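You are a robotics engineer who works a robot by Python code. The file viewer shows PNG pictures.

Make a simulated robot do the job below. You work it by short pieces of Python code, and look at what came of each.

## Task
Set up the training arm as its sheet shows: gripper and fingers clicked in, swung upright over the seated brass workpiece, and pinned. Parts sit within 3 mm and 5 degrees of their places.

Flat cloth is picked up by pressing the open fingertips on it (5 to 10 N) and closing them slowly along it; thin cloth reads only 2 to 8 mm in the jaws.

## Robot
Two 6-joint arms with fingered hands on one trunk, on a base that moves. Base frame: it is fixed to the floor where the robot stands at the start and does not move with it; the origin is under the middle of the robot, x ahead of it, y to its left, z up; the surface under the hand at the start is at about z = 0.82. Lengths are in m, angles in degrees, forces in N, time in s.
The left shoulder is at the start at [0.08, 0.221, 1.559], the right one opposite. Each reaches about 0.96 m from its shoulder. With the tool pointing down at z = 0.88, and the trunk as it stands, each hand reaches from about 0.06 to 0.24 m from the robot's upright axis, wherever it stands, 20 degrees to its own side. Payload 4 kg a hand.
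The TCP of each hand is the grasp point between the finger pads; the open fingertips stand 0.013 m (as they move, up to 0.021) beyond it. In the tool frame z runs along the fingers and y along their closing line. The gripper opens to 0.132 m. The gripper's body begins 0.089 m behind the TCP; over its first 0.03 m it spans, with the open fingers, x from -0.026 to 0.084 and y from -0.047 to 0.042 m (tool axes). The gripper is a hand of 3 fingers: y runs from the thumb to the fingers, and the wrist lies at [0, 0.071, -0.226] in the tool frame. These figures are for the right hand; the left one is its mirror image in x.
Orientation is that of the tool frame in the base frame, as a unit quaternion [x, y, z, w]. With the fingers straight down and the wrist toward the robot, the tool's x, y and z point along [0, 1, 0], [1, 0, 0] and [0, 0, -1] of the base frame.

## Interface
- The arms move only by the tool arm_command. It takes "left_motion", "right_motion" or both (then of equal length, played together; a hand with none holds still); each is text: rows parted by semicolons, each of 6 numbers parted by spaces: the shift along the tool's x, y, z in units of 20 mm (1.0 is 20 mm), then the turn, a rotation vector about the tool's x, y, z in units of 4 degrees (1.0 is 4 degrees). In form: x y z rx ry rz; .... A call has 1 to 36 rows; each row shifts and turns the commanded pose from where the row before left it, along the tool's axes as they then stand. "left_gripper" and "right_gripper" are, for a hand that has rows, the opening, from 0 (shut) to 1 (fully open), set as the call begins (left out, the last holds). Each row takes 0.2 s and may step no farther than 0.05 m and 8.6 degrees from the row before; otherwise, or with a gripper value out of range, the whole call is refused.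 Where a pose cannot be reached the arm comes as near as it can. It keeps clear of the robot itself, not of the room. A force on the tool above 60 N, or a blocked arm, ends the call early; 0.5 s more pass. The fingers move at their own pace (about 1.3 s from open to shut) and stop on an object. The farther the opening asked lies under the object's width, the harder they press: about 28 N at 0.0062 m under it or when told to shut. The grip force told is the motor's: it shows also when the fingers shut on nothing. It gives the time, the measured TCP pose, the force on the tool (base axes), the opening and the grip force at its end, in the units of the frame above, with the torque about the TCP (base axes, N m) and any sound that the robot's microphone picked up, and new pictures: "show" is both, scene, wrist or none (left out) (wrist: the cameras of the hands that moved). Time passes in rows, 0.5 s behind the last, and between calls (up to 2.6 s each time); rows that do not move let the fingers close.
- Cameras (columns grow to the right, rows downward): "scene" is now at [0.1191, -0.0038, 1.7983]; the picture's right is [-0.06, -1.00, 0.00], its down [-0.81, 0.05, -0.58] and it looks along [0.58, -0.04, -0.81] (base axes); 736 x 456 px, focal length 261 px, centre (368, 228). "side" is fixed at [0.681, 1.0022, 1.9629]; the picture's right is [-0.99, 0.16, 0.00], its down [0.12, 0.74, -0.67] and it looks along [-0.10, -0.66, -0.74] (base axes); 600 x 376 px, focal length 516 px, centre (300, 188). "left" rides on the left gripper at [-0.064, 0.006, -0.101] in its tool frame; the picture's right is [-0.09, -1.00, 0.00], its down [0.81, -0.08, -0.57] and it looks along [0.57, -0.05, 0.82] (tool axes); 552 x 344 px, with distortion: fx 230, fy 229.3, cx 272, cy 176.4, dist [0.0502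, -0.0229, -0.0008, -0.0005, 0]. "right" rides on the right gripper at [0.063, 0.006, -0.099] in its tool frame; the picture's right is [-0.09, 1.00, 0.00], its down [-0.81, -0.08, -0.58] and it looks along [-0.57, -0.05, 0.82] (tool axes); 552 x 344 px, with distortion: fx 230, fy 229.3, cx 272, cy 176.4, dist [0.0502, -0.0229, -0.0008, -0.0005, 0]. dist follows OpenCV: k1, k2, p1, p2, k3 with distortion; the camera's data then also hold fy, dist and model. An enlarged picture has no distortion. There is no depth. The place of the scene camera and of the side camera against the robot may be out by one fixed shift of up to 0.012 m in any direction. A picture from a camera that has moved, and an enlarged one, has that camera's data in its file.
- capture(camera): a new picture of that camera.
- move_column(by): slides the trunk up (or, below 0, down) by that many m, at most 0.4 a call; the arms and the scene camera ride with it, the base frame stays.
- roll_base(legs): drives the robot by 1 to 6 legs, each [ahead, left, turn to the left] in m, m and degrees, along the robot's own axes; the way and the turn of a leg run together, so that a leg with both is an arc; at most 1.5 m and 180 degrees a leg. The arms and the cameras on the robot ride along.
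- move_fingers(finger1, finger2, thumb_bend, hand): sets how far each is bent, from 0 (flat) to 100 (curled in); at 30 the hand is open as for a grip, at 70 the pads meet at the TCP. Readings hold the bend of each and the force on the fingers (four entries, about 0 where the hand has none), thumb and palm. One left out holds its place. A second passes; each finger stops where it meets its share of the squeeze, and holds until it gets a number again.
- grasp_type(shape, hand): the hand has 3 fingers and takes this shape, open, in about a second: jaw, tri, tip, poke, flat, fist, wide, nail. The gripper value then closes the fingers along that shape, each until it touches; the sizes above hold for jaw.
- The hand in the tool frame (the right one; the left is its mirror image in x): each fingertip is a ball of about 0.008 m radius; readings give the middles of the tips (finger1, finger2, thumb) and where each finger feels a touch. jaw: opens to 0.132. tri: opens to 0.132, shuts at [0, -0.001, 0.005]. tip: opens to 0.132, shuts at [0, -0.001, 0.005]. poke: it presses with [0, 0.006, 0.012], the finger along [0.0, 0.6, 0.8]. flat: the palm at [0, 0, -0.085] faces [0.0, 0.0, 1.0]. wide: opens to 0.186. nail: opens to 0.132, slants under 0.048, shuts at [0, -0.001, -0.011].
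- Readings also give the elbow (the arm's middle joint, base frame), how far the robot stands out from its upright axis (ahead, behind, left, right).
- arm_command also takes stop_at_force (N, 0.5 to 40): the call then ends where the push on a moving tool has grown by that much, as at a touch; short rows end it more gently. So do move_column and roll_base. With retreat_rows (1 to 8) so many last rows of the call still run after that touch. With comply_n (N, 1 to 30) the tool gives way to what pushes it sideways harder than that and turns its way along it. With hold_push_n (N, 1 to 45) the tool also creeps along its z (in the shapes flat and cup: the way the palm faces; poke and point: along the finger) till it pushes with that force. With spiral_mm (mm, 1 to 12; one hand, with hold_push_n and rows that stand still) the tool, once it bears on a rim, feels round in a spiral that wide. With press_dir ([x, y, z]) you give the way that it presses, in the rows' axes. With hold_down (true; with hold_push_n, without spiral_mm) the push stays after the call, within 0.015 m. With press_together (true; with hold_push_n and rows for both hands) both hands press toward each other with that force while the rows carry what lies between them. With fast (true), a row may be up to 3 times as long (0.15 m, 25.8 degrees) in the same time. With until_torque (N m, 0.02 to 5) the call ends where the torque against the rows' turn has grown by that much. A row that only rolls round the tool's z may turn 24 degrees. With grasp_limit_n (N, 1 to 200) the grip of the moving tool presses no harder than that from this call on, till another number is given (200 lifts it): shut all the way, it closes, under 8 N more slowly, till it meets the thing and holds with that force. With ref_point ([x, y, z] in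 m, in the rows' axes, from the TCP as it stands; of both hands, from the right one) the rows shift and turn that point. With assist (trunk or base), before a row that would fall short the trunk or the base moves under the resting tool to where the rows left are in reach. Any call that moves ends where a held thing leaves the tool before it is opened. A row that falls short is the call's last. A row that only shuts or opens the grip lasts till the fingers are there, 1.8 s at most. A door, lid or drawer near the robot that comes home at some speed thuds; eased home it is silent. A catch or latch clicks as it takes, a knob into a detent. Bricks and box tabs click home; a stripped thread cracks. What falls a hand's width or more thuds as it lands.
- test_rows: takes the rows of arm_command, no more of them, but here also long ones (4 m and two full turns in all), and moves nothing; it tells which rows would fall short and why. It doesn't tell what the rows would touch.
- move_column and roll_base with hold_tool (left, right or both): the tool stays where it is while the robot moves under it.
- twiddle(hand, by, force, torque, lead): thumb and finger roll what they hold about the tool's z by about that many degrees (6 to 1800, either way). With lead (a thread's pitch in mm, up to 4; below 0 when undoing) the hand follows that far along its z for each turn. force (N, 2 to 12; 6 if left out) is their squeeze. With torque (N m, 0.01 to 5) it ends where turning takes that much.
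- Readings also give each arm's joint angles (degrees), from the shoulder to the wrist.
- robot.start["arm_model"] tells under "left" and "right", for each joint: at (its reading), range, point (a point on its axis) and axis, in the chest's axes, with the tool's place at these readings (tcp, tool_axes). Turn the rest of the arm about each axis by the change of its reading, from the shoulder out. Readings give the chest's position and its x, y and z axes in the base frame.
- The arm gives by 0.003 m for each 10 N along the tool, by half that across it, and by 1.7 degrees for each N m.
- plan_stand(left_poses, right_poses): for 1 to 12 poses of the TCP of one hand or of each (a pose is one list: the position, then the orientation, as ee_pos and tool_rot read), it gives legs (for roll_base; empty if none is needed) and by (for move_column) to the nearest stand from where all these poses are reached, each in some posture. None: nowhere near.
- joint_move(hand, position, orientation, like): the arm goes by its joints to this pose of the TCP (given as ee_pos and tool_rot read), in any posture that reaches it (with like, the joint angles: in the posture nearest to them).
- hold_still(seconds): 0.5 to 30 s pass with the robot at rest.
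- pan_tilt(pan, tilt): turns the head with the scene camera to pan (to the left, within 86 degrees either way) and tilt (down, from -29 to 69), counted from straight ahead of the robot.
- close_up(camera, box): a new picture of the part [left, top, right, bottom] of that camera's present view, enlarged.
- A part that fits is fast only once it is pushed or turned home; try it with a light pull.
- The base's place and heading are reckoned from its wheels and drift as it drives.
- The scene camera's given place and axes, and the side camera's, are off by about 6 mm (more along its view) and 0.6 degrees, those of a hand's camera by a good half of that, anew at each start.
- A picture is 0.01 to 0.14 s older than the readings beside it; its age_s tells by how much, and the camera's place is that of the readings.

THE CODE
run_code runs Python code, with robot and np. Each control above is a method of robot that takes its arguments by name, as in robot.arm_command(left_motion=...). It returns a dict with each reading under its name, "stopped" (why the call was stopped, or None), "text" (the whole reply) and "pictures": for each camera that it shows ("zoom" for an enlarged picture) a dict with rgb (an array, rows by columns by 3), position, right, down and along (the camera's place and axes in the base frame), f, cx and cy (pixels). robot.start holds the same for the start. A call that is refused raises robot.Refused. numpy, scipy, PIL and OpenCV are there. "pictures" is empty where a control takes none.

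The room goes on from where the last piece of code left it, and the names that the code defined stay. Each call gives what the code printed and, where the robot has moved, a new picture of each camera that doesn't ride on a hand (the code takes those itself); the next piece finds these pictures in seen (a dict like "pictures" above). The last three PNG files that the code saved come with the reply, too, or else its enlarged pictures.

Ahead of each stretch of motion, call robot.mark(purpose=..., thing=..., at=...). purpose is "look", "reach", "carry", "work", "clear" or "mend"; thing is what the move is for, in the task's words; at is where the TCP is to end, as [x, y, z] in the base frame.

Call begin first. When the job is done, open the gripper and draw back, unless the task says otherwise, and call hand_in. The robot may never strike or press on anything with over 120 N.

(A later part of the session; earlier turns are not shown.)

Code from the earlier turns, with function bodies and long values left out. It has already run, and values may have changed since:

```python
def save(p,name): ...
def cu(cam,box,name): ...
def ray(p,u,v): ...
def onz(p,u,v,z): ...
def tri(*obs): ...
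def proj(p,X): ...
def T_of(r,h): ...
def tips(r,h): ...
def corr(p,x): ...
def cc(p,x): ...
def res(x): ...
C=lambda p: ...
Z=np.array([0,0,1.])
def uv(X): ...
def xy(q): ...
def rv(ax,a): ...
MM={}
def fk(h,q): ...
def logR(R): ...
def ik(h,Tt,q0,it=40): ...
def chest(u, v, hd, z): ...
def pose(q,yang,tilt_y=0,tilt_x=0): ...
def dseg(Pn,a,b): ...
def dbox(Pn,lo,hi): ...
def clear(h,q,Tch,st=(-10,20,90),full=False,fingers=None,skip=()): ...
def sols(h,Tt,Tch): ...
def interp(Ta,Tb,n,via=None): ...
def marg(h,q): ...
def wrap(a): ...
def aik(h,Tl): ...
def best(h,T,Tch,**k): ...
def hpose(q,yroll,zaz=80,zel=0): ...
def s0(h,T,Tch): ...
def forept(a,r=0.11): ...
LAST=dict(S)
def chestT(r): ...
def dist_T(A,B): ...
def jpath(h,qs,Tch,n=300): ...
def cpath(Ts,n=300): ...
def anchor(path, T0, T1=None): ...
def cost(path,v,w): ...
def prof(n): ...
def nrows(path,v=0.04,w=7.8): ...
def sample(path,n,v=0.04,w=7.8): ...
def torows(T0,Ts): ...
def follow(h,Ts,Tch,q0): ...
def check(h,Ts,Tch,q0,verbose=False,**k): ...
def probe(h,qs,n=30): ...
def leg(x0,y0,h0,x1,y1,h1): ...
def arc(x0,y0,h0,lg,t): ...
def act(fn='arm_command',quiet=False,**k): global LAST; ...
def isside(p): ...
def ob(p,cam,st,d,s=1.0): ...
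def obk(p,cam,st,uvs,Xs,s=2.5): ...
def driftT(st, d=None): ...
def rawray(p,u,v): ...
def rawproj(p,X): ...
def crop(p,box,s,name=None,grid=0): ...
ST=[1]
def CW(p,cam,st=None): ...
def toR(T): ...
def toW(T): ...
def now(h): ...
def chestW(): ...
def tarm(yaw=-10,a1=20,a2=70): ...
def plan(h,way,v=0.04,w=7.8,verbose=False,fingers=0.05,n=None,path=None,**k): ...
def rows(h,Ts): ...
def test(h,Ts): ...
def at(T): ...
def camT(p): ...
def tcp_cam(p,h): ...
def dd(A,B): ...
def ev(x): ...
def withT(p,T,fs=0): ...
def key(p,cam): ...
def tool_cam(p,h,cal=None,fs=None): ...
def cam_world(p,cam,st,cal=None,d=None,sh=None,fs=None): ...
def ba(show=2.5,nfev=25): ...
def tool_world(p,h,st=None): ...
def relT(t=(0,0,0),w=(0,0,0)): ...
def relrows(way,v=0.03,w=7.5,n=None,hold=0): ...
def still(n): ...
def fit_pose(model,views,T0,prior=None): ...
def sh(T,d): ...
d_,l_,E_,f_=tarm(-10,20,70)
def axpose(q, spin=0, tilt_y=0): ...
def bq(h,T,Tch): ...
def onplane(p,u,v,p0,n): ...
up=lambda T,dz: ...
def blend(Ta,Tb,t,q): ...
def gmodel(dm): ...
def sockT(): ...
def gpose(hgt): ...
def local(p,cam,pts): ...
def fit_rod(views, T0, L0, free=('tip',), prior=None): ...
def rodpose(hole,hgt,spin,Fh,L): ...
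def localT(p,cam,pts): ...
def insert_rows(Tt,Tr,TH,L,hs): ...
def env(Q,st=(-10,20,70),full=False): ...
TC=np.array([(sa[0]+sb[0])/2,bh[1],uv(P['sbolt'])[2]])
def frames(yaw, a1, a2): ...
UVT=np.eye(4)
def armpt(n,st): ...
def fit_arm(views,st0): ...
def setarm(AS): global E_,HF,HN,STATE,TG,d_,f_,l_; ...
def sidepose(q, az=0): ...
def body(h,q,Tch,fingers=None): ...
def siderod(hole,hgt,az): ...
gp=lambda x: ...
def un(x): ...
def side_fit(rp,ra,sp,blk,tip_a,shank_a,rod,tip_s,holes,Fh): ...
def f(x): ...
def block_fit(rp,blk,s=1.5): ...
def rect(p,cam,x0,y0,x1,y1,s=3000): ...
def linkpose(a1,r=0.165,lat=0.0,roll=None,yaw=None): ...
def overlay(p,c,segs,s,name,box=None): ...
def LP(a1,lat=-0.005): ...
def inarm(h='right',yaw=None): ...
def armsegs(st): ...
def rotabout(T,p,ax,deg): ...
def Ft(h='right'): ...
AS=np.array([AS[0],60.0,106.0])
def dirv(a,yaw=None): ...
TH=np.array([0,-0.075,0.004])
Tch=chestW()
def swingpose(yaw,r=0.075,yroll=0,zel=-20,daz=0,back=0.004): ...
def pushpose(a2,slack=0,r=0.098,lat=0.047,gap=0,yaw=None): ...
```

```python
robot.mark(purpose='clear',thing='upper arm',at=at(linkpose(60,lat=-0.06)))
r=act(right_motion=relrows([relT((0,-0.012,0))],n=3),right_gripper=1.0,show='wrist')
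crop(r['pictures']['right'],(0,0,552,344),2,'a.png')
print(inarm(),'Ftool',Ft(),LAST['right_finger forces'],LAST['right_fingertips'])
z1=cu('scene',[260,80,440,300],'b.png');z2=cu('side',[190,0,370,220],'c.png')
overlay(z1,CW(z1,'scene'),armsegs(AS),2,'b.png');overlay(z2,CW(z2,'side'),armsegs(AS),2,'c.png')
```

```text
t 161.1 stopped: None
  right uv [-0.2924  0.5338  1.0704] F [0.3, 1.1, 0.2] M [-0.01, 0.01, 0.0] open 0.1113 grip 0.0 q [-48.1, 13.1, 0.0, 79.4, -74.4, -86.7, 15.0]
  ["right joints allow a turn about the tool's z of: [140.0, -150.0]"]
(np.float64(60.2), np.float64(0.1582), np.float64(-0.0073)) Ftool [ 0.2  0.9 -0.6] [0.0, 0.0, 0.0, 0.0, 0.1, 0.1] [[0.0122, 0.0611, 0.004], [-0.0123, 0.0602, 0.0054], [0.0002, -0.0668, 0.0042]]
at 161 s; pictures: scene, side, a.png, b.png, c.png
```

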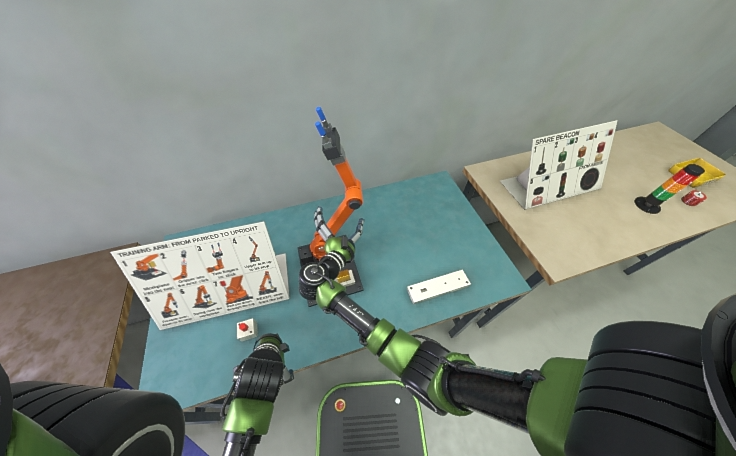

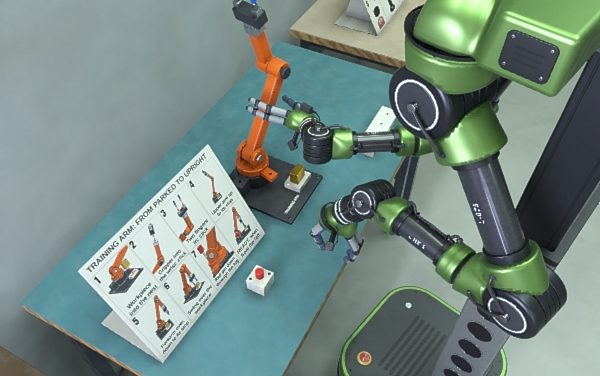

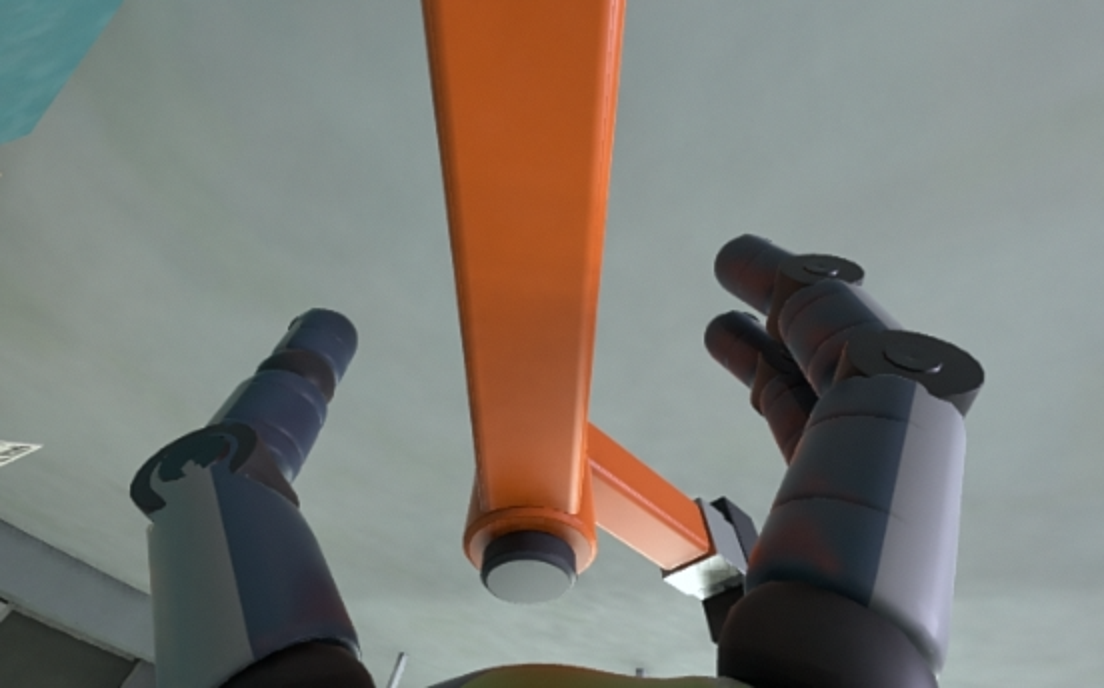

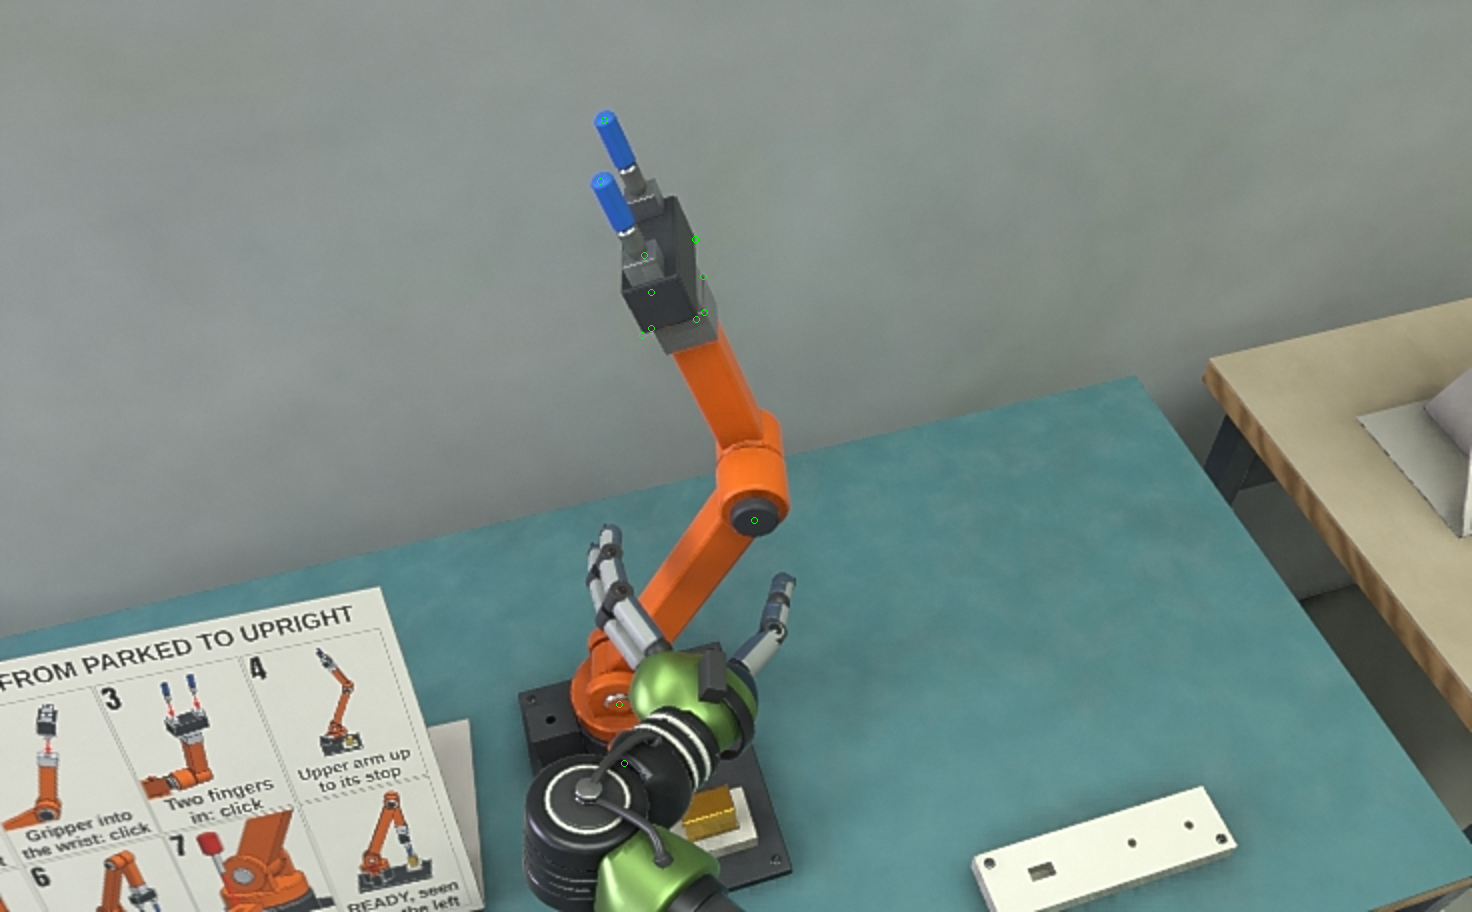

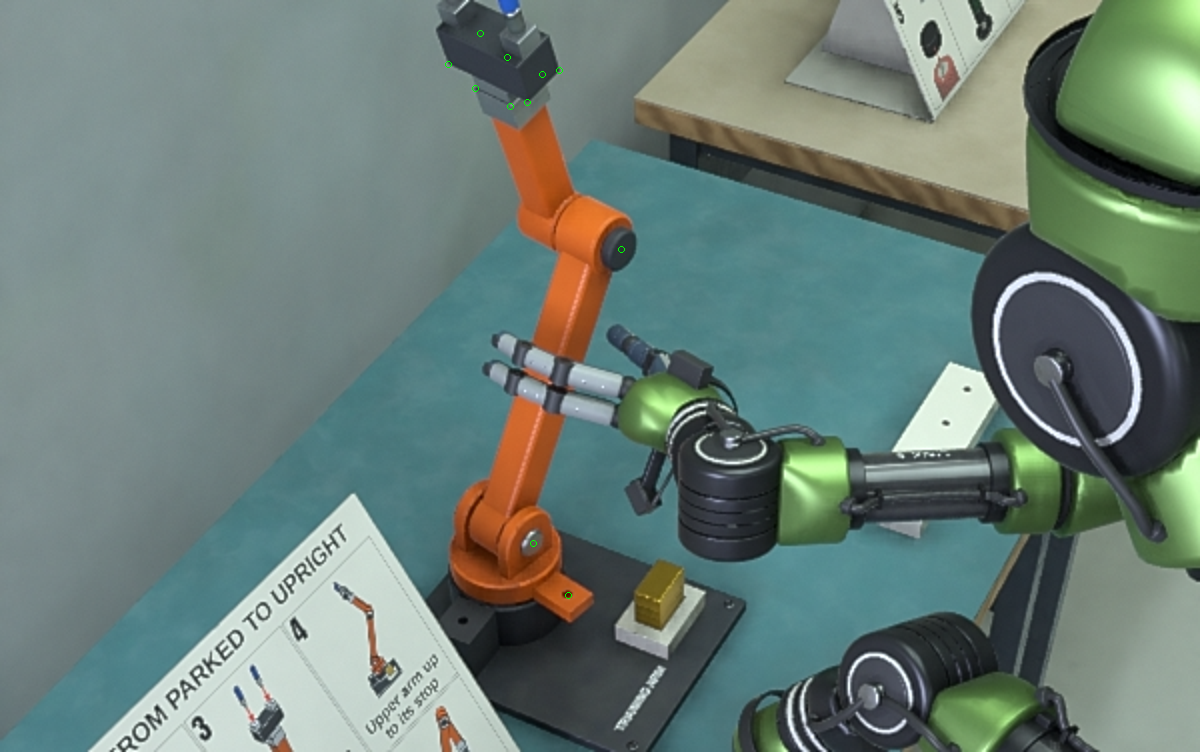

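```python
Tn=now('right');L_=xy(l_)
Tp=pushpose(106,-30,gap=0.016)
A=sh(Tn,-0.042*L_+[0,0,0.004])
B=blend(Tn,Tp,0.35,uv(Tn[:3,3])-0.055*l_+0.3*((uv(Tp[:3,3]-Tn[:3,3]))-l_*(uv(Tp[:3,3]-Tn[:3,3])@l_)))
C=pushpose(106,-30,gap=0.03,lat=-0.025,r=0.088)
Ts=plan('right',[A,B,C,Tp],v=0.035,fingers=0.132,verbose=True);test('right',Ts)
for T in Ts:
    th=uv((T@np.r_[TH,1])[:3])-E_;print(np.round([th@d_,th@l_,th[2]],3))
```

```text
[-0.2854  0.5236  1.0707] [-49.  12.  81. -74. -88.  15.] 27 (0.043, 'fin', 'upper')
[-0.2914  0.4983  1.0735] [-51.   9.  85. -75. -90.  14.] 25 (0.055, 'fin', 'upper')
[-0.3102  0.4892  1.0969] [-54.  10.  88. -76. -94.  10.] 21 (0.045, 'fin', 'upper')
[-0.324   0.4894  1.1268] [-55.  11.  90. -78. -96.   5.] 19 (0.034, 'fin', 'upper')
[-0.338   0.4952  1.1561] [-56.  14.  91. -80. -97.   0.] 18 (0.021, 'fin', 'hub')
[-0.3526  0.5046  1.1841] [-57.  17.  91. -81. -98.  -4.] 17 (0.022, 'fin', 'hub')
[-0.3677  0.5169  1.2106] [-57.  21.  90. -83. -99.  -8.] 16 (0.039, 'fin', 'hub')
[-0.3839  0.5334  1.234 ] [-57.  25.  87. -84. -98. -10.] 17 (0.056, 'fin', 'fore')
[-0.3852  0.5614  1.2463] [-55.  29.  83. -83. -97. -10.] 18 (0.039, 'fin', 'fore')
[-0.3734  0.5846  1.2502] [-53.  31.  80. -82. -94. -10.] 21 (0.02, 'fin', 'fore')
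[-0.3652  0.5989  1.2513] [-51.  32.  79. -81. -93. -10.] 22 (0.012, 'fin', 'fore')
[-0.3611  0.606   1.2514] [-50.  32.  78. -81. -92. -10.] 23 (0.01, 'fin', 'fore')
right 12 rows; joint margin 16.5 clear (0.01, 'fin', 'fore')
every row is in reach
[ 0.024 -0.018 -0.109]
[ 0.024 -0.044 -0.107]
[ 0.008 -0.057 -0.081]
[-0.004 -0.059 -0.049]
[-0.018 -0.056 -0.017]
[-0.034 -0.05   0.013]
[-0.051 -0.042  0.041]
[-0.07  -0.029  0.066]
[-0.078 -0.002  0.078]
[-0.071  0.023  0.082]
[-0.066  0.039  0.083]
[-0.064  0.047  0.084]
at 161 s; pictures: scene, side
```

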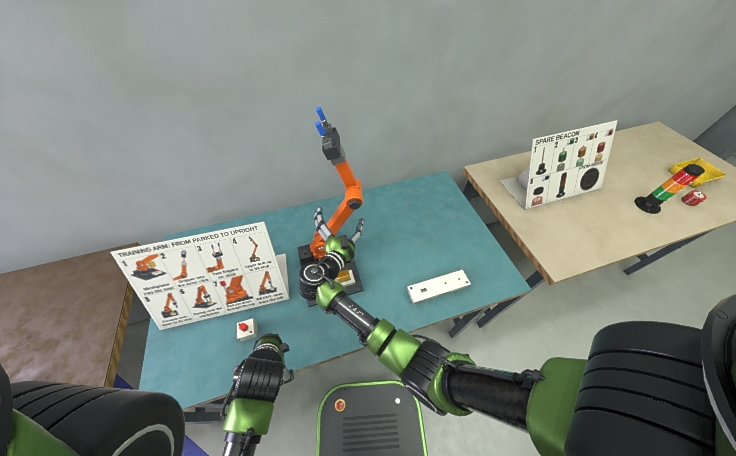

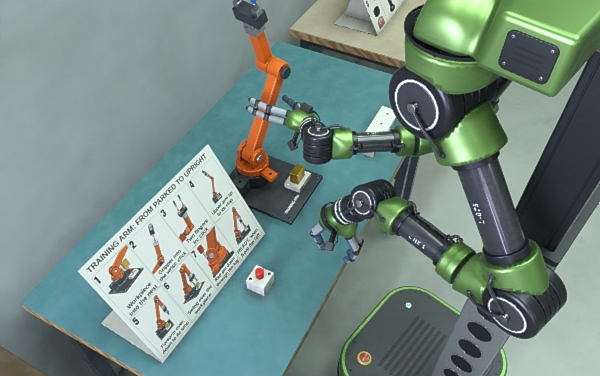

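```python
robot.mark(purpose='reach',thing='forearm',at=at(pushpose(106,-30)))
r=act(right_motion=rows('right',Ts),show='wrist')
crop(r['pictures']['right'],(0,0,552,344),2,'a.png')
print(dd(Tp,now('right')),LAST['right_fingertips'])
z1=cu('scene',[250,80,410,260],'b.png');z2=cu('side',[160,0,340,150],'c.png')
overlay(z1,CW(z1,'scene'),armsegs(AS),2,'b.png');overlay(z2,CW(z2,'side'),armsegs(AS),2,'c.png')
```

```text
t 164.9 stopped: None
  right uv [-0.3721  0.6035  1.2498] F [1.0, 0.1, -0.2] M [0.01, 0.0, -0.01] open 0.131 grip 0.1 q [-50.7, 32.2, 0.0, 78.5, -81.4, -92.1, -9.6]
  ["right joints allow a turn about the tool's z of: [180.0, -150.0]"]
(array([2. , 1.3, 1.8]), array([-0.01, -0.11,  0.1 ])) [[0.0118, 0.0737, 0.0044], [-0.0117, 0.0746, 0.0045], [-0.0004, -0.0755, 0.0043]]
at 165 s; pictures: scene, side, a.png, b.png, c.png
```

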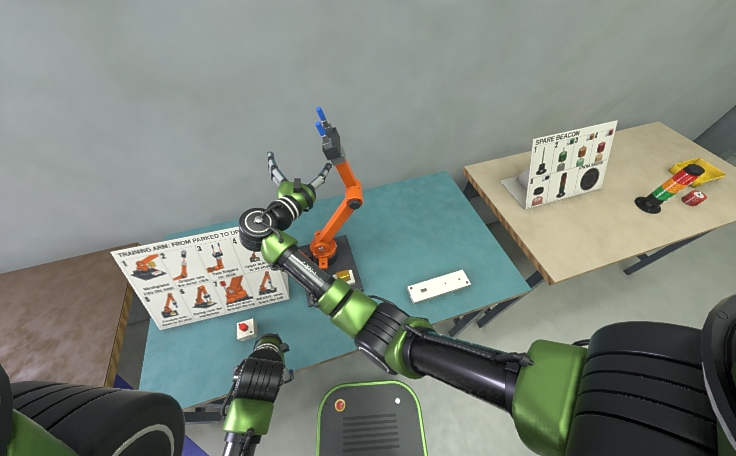

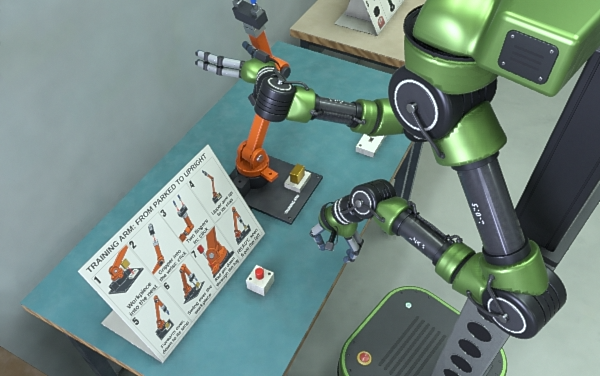

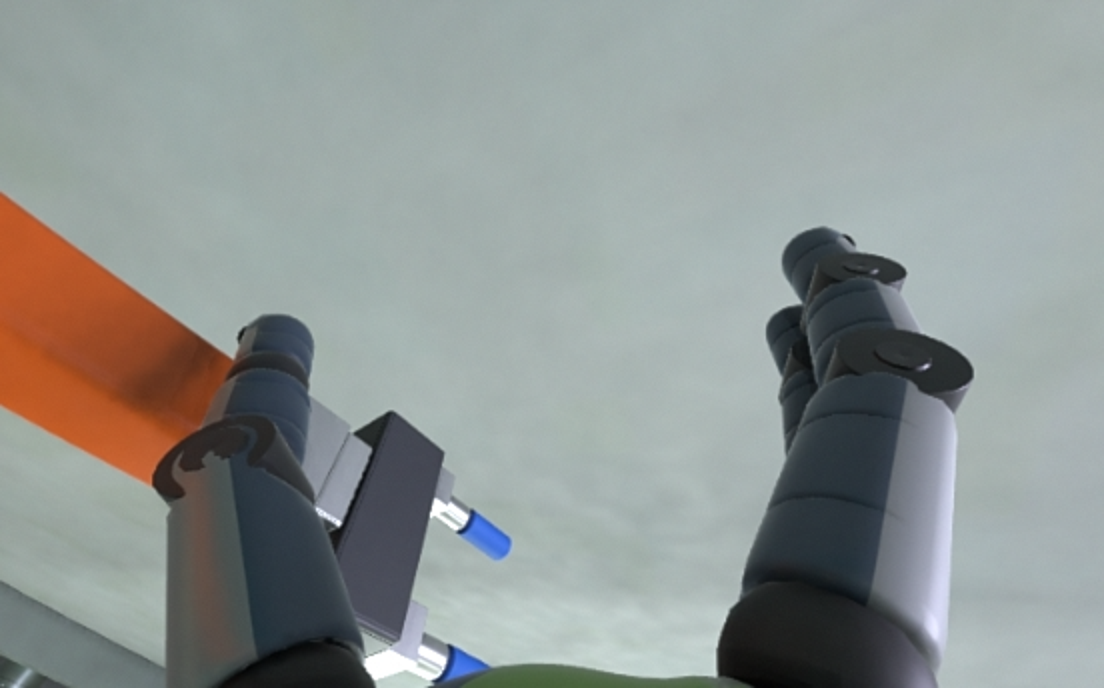

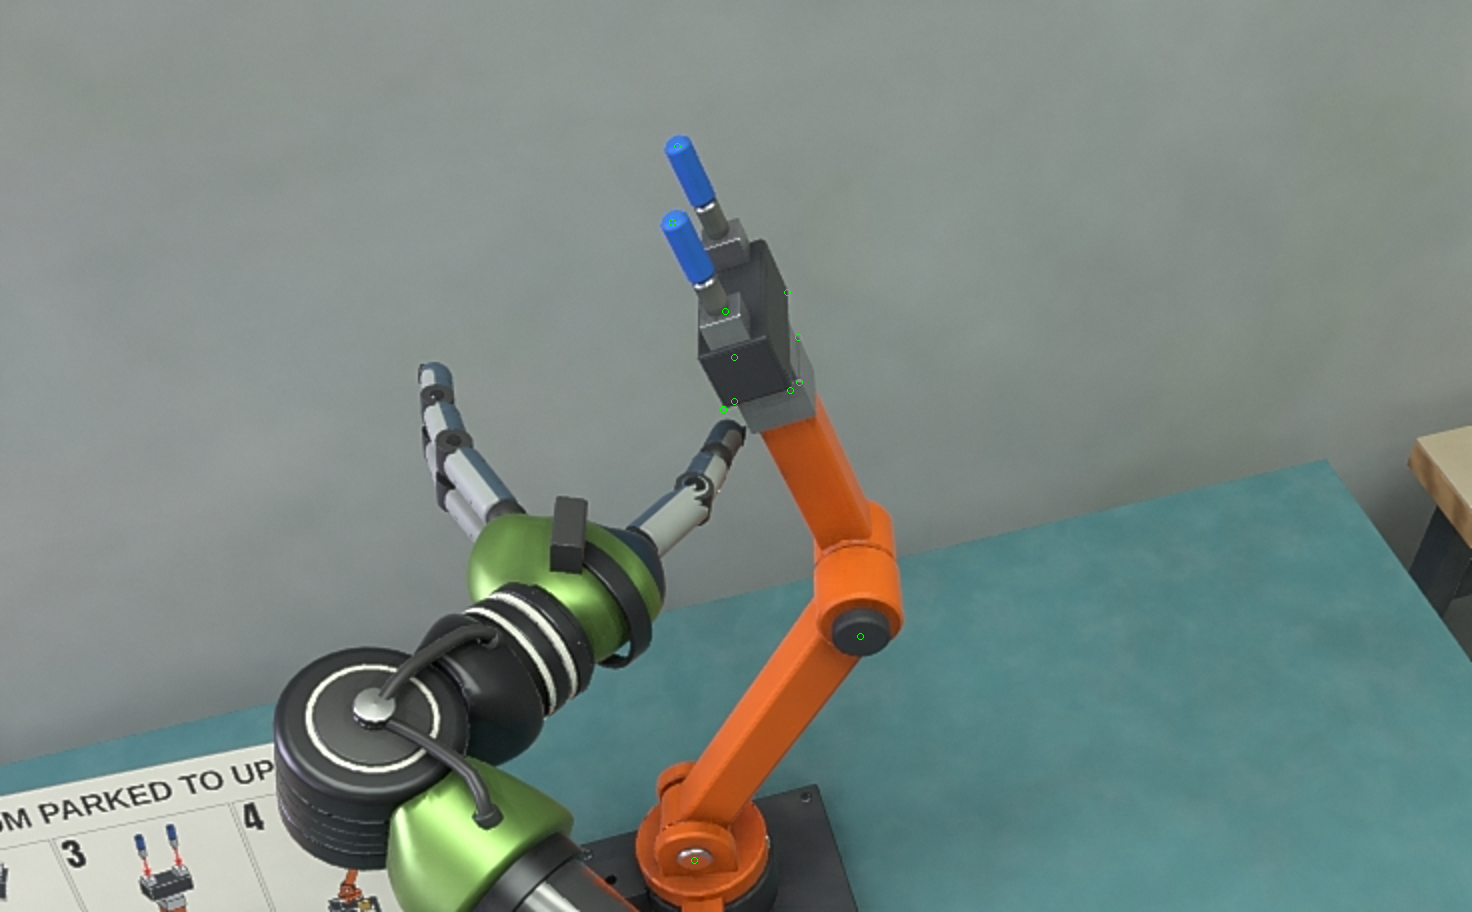

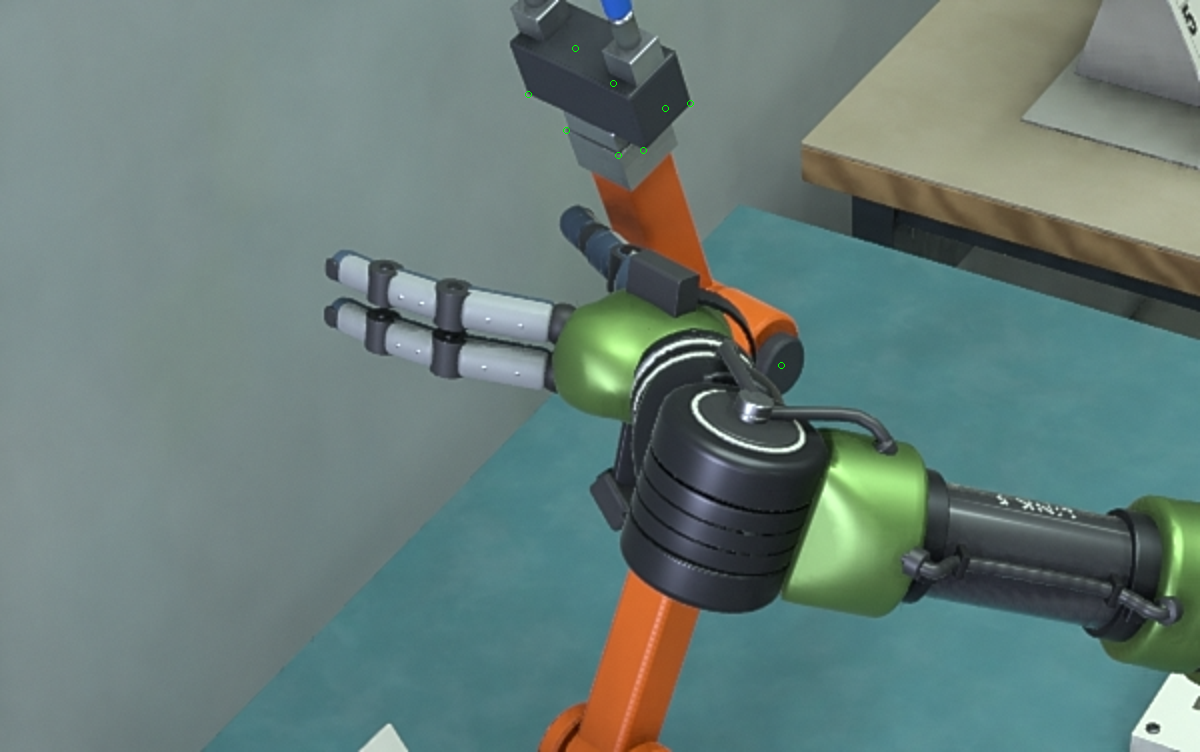

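```python
slk=lambda a:-30+(106-a)/196*80
def PP(a,**k): return pushpose(a,slk(a),**k)
robot.mark(purpose='work',thing='forearm',at=at(PP(-90)))
path=cpath([Tp]+[PP(a,lat=0.045) for a in np.arange(104,73,-5)])
Ts=sample(path,10,0.04,7.8)
check('right',Ts,chestW(),LAST['right_joint angles'],fingers=0.132,st=(AS[0],60,74),full=True,skip=('fore',))
r=act(right_motion=torows(Tp,Ts),stop_at_force=30,show='wrist')
def thumbin():
    th=uv((now('right')@np.r_[LAST['right_fingertips'][2],1])[:3])-E_;return np.round([np.degrees(np.arctan2(th[2],th@d_)),np.hypot(th[2],th@d_),th@l_],4)
def Fa(h='right',a=None):
    F=uv(driftT(ST[0])[:3,:3]@np.array(LAST[h+'_contact_force']))-uv([0,0,0]);return np.round([F@d_,F@l_,F[2]],1)
crop(r['pictures']['right'],(0,0,552,344),2,'a.png')
print(dd(Ts[-1],now('right')),thumbin(),'F(d,l,z)',Fa(),LAST['right_fingertips'],LAST['right_finger forces'],LAST.get('right_touch'))
z1=cu('scene',[270,80,430,280],'b.png');z2=cu('side',[180,0,360,220],'c.png')
st=(AS[0],60,78)
overlay(z1,CW(z1,'scene'),armsegs(st),2,'b.png');overlay(z2,CW(z2,'side'),armsegs(st),2,'c.png')
```

```text
right 10 rows; joint margin 22.2 clear (0.039, 'fin', 'grip')
t 169.2 stopped: None
  right uv [-0.2963  0.5834  1.2904] F [5.1, 2.9, -1.5] M [0.26, -0.26, 0.04] open 0.1305 grip 0.1 q [-44.4, 26.3, 0.0, 99.9, -66.3, -93.5, -10.8]
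  ["right joints allow a turn about the tool's z of: [180.0, -160.0]"]
(array([ 1.8,  2. , -0.5]), array([0.03, 0.33, 0.66])) [88.3523  0.0993  0.0447] F(d,l,z) [-5.7  1.2 -1.5] [[0.0118, 0.0737, 0.0044], [-0.0117, 0.0746, 0.0045], [-0.0004, -0.0755, 0.0043]] [0.0, 0.0, 0.0, 0.1, 5.6, 0.0] [None, None, [-0.0062, -0.0827, 0.0074]]
at 169 s; pictures: scene, side, a.png, b.png, c.png
```

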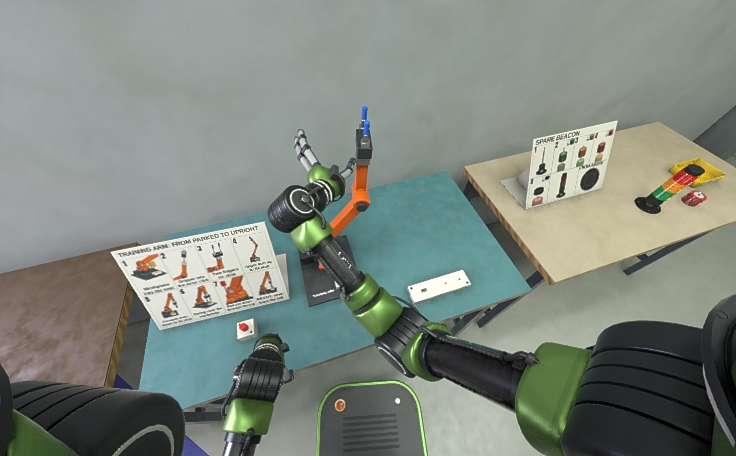

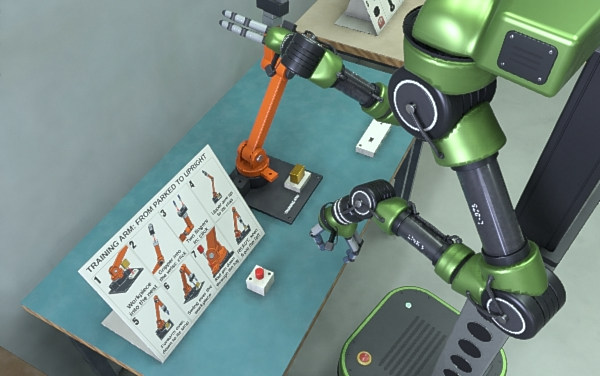

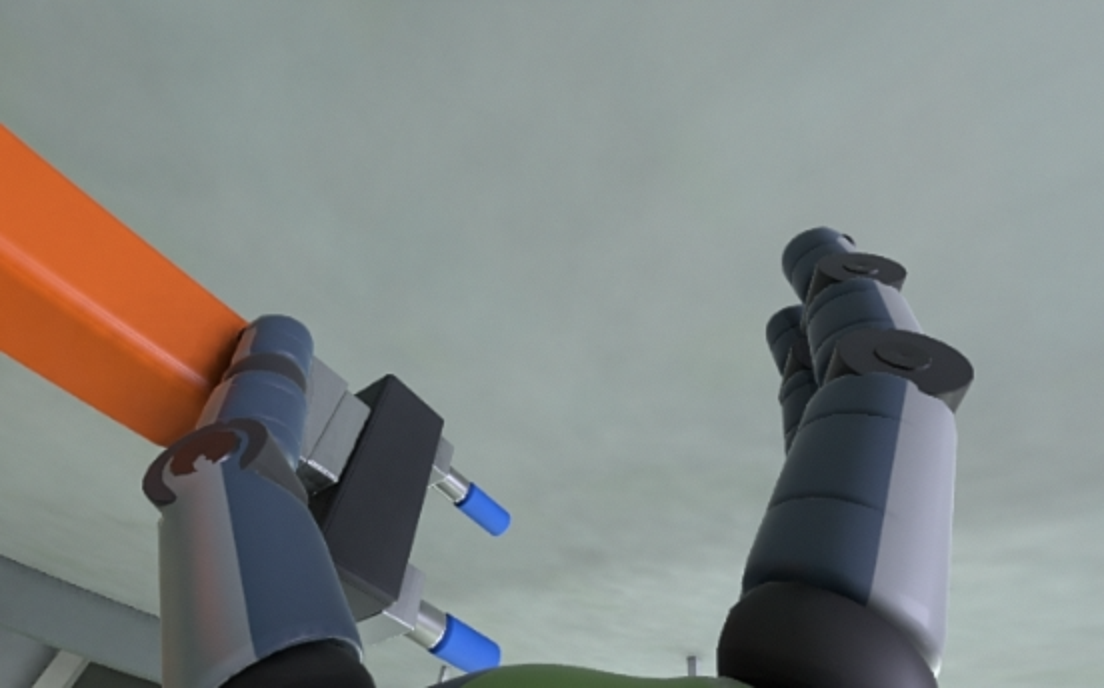

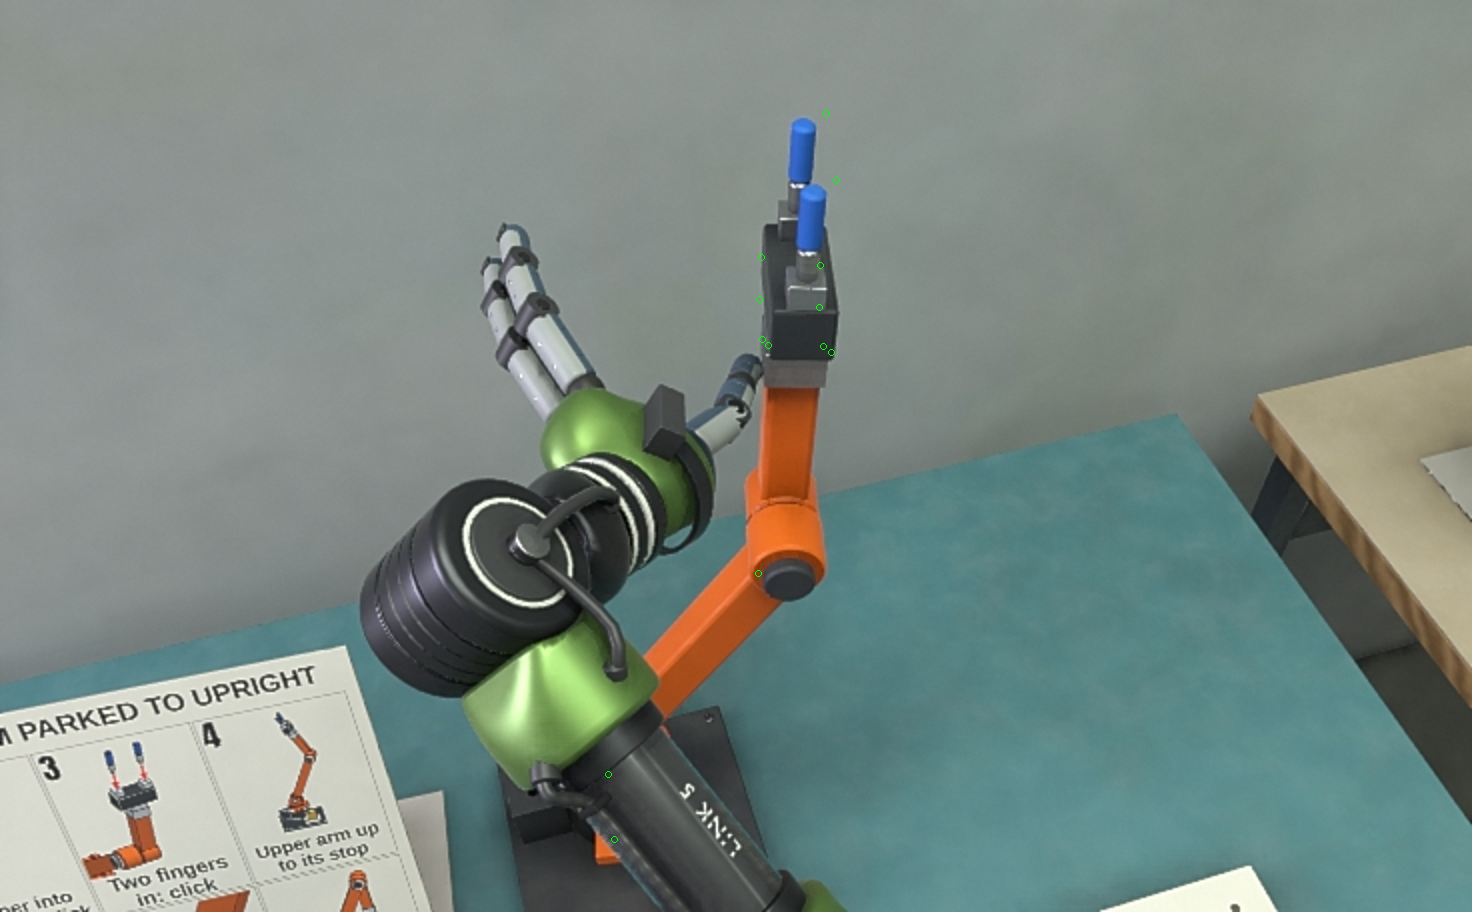

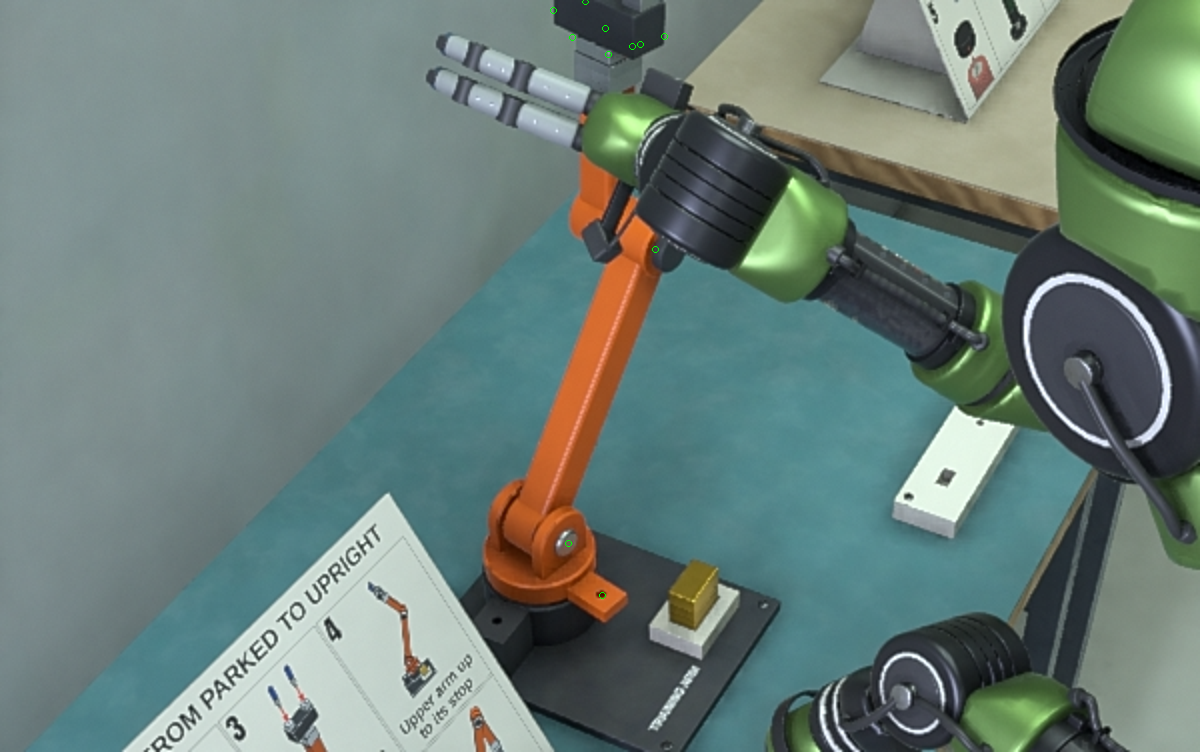

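```python
s1=cu('scene',[335,95,395,225],'b.png');s2=cu('side',[245,0,325,90],'c.png')
print(s1['rgb'].shape,s2['rgb'].shape)
st=(AS[0],56,83)
overlay(s1,CW(s1,'scene'),armsegs(st),2,'b.png');overlay(s2,CW(s2,'side'),armsegs(st),2,'c.png')
for n in ['ecap','tF','tN']: print(n,proj(CW(s1,'scene'),armpt(n,st))*2)
```

```text
(456, 736, 3) (376, 600, 3)
ecap [700.1247 787.3612]
tF [749.7046  85.2298]
tN [763.6552 187.9273]
at 169 s; pictures: b.png, c.png
```

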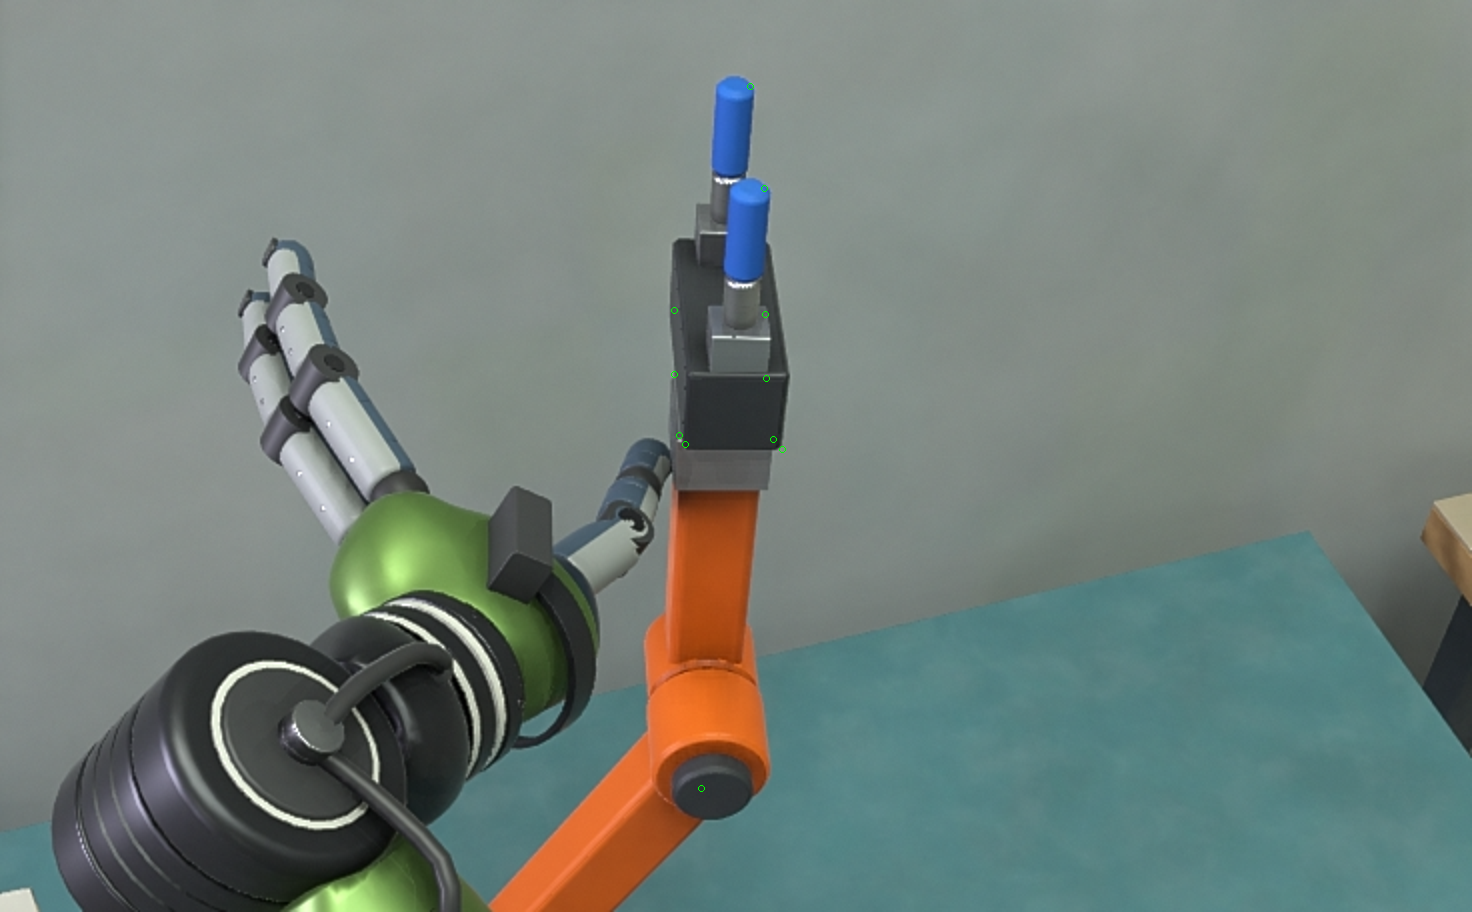

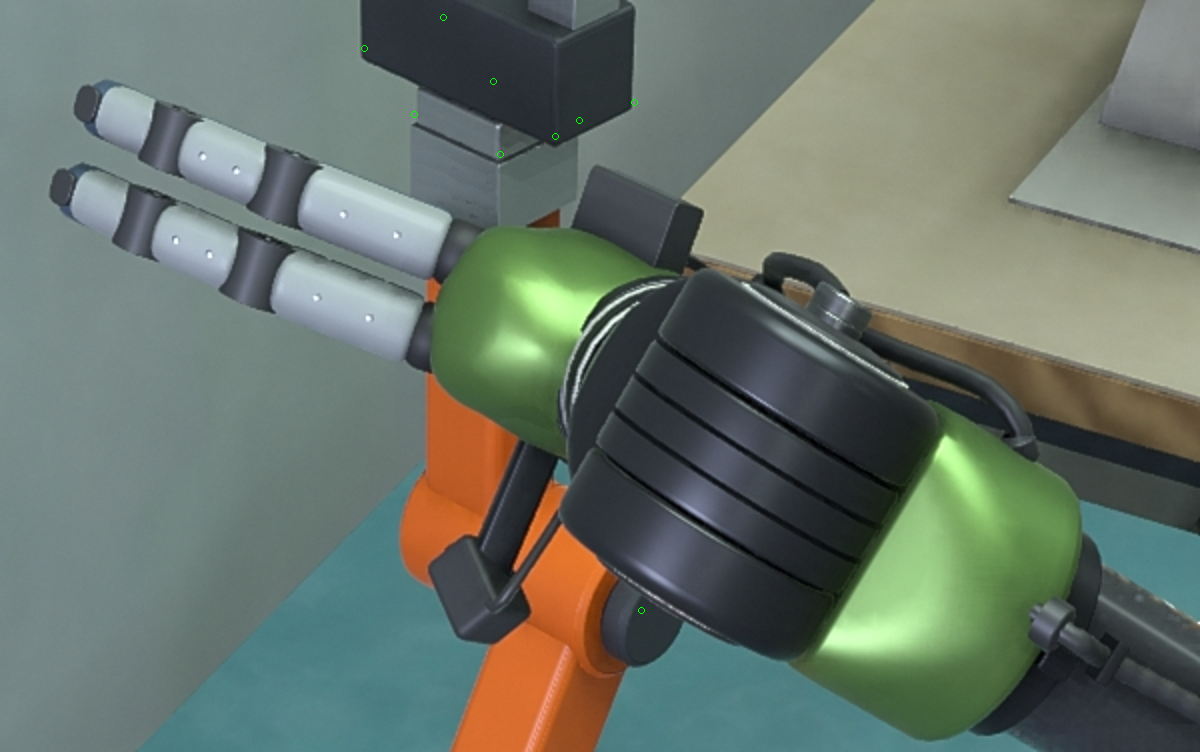

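```python
h2=lambda d:{k:np.array(v)/2-0.25 for k,v in d.items()}
st=fit_arm([(CW(s1,'scene'),h2({'ecap':(713,792),'tF':(734,92),'tN':(750,194),'g_b2':(685,450),'g_b3':(781,449)})),(CW(s2,'side'),h2({'ecap':(646,622),'g_b2':(555,147),'g_b3':(634,110),'g_b1':(363,60),'k4':(500,163)}))],np.array([AS[0],56,83]))
print(st)
d,l,E,f=tarm(*st);th=uv((now('right')@np.r_[LAST['right_fingertips'][2],1])[:3])-E
print('thumb r,off,lat',th@f,th@dirv(st[2]+90),th@l)
```

```text
res [-0.7 -0.1  1.8  0.1  0.5  0.5 -1.   0.6 -0.5  1.8  2.4 -5.  -0.8 -0.1 -1.  -0.4 -0.5 -0.6 -0.5  0.7]
[-12.9213  54.7619  85.0147]
thumb r,off,lat 0.10974074531981927 0.026023134138376963 0.044645863031044355
at 169 s; pictures: none, as the robot has not moved
```

```python
AS=np.array([-12.94,54.8,85.0]);setarm(AS)
def GP(a1,a2,r=0.092,lat=0.040,lead=0,yaw=None):
    yaw=AS[0] if yaw is None else yaw;d,l,E,f=tarm(yaw,a1,a2)
    return hpose(E+r*f+lat*l,a2+90-lead,zaz=yaw+90)@relT((0,0.001,0))
Tn=now('right');Tg=GP(54.8,85)
A=sh(Tn,-0.036*L_+xy(dirv(175))*0.005-xy(dirv(85))*0.006)
q=uv(Tn[:3,3])*0.45+uv(Tg[:3,3])*0.55;q=q-l_*((q-TC)@l_+0.012)
B=blend(Tn,Tg,0.6,q)
C=GP(54.8,85,lat=0.002)
Ts=plan('right',[A,B,C,Tg],v=0.025,fingers=0.075,verbose=True);test('right',Ts)
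for T in Ts:
    th=uv((T@[0,-0.045,0.004,1])[:3])-E_;print(np.round([th@f_,th@dirv(175),th@l_],3))
for a1,a2 in [(54.8,85),(54.8,55),(55,20),(60,-10),(60,-40),(60,-70)]:
    T=GP(a1,a2,lead=4);print(a2,bq('right',T,Tch),clear('right',s0('right',T,Tch),Tch,st=(AS[0],a1,a2),full=True,fingers=0.06,skip=('fore',)))
```

```text
[-0.2923  0.5779  1.2897] [-45.  26. 100. -67. -94. -10.] 21 (0.026, 'fin', 'fore')
[-0.3009  0.5602  1.2871] [-47.  24. 102. -68. -96. -10.] 19 (0.035, 'fin', 'fore')
[-0.2893  0.542   1.2786] [-47.  21. 106. -70. -96. -12.] 19 (0.029, 'fin', 'fore')
[-0.2704  0.531   1.268 ] [-46.  17. 108. -74. -93. -17.] 22 (0.02, 'fin', 'fore')
[-0.251   0.5243  1.2556] [-45.  14. 108. -78. -90. -21.] 25 (0.019, 'fin', 'fore')
[-0.2317  0.5232  1.24  ] [-43.  11. 108. -81. -86. -23.] 29 (0.022, 'fin', 'fore')
[-0.2112  0.5298  1.2292] [-40.  10. 107. -82. -82. -24.] 33 (0.027, 'fin', 'fore')
[-0.2041  0.548   1.2292] [-38.  12. 104. -81. -80. -23.] 35 (0.016, 'fin', 'fore')
[-0.2032  0.5604  1.2292] [-38.  13. 102. -81. -80. -23.] 35 (0.015, 'fin', 'fore')
[-0.203   0.5666  1.2292] [-37.  14. 101. -81. -79. -22.] 36 (0.015, 'fin', 'fore')
right 10 rows; joint margin 19.2 clear (0.015, 'fin', 'fore')
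every row is in reach
[0.123 0.056 0.035]
[0.12  0.06  0.016]
[0.115 0.043 0.001]
[ 0.111  0.019 -0.006]
[ 0.107 -0.004 -0.008]
[ 0.098 -0.025 -0.005]
[ 0.092 -0.044  0.006]
[ 0.092 -0.047  0.026]
[ 0.092 -0.045  0.038]
[ 0.092 -0.044  0.044]
85 (34, [-38, 14, 101, -79, -81, -20]) (0.019, 'cam', 'hub')
55 (34, [-31, 11, 110, -56, -81, -7]) (0.019, 'cam', 'hub')
20 (34, [-22, 5, 113, -28, -74, 11]) (0.019, 'cam', 'hub')
-10 (37, [-19, 2, 110, -6, -62, 25]) (0.019, 'cam', 'hub')
-40 (44, [-18, 0, 103, 18, -42, 32]) (0.019, 'cam', 'hub')
-70 (55, [-20, 1, 92, 56, -23, 20]) (0.011, 'fin', 'upper')
at 169 s; pictures: scene, side
```

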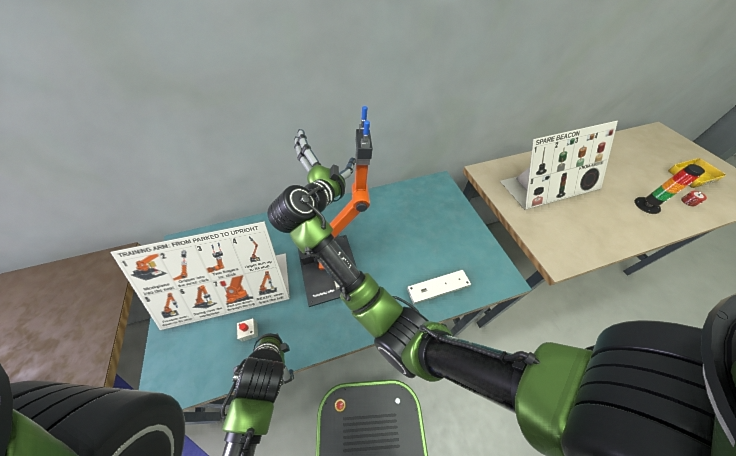

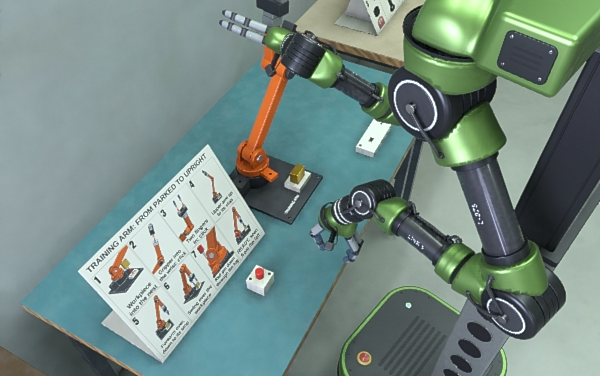

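```python
robot.mark(purpose='mend',thing='forearm',at=at(Tg))
r=act(right_motion=rows('right',Ts),right_gripper=0.55,show='wrist')
print(dd(Tg,now('right')),LAST['right_fingertips'])
zr=cu('right',[150,0,400,300],'z.png');c=CW(zr,'right')
def linksegs(st,i,xs,hy,hz,y0=0):
    T=UVT@frames(*st)[i];return [([(T@[x,y0+a*hy,b*hz,1])[:3] for x in np.linspace(*xs,10)],'lime') for a,b in [(-1,1),(-1,-1),(1,1),(1,-1)]]
overlay(zr,c,linksegs(AS,2,(0.04,0.118),0.0145,0.0145,0.043)+armsegs(AS)[3:],2,'a.png')
z1=cu('scene',[290,80,450,260],'b.png');overlay(z1,CW(z1,'scene'),armsegs(AS),2,'b.png')
```

```text
t 171.8 stopped: None
  right uv [-0.2082  0.5653  1.231 ] F [0.1, 0.5, 0.2] M [0.01, -0.01, 0.01] open 0.0722 grip 0.1 q [-37.3, 13.3, 0.0, 102.0, -81.9, -78.9, -23.1]
  ["right joints allow a turn about the tool's z of: [200.0, -110.0]"]
(array([-2.1, -3.4,  0.6]), array([ 0.05, -0.11, -0.87])) [[0.0123, 0.0445, 0.0053], [-0.0122, 0.0436, 0.0049], [0.0007, -0.0447, 0.0038]]
at 172 s; pictures: scene, side, z.png, a.png, b.png
```

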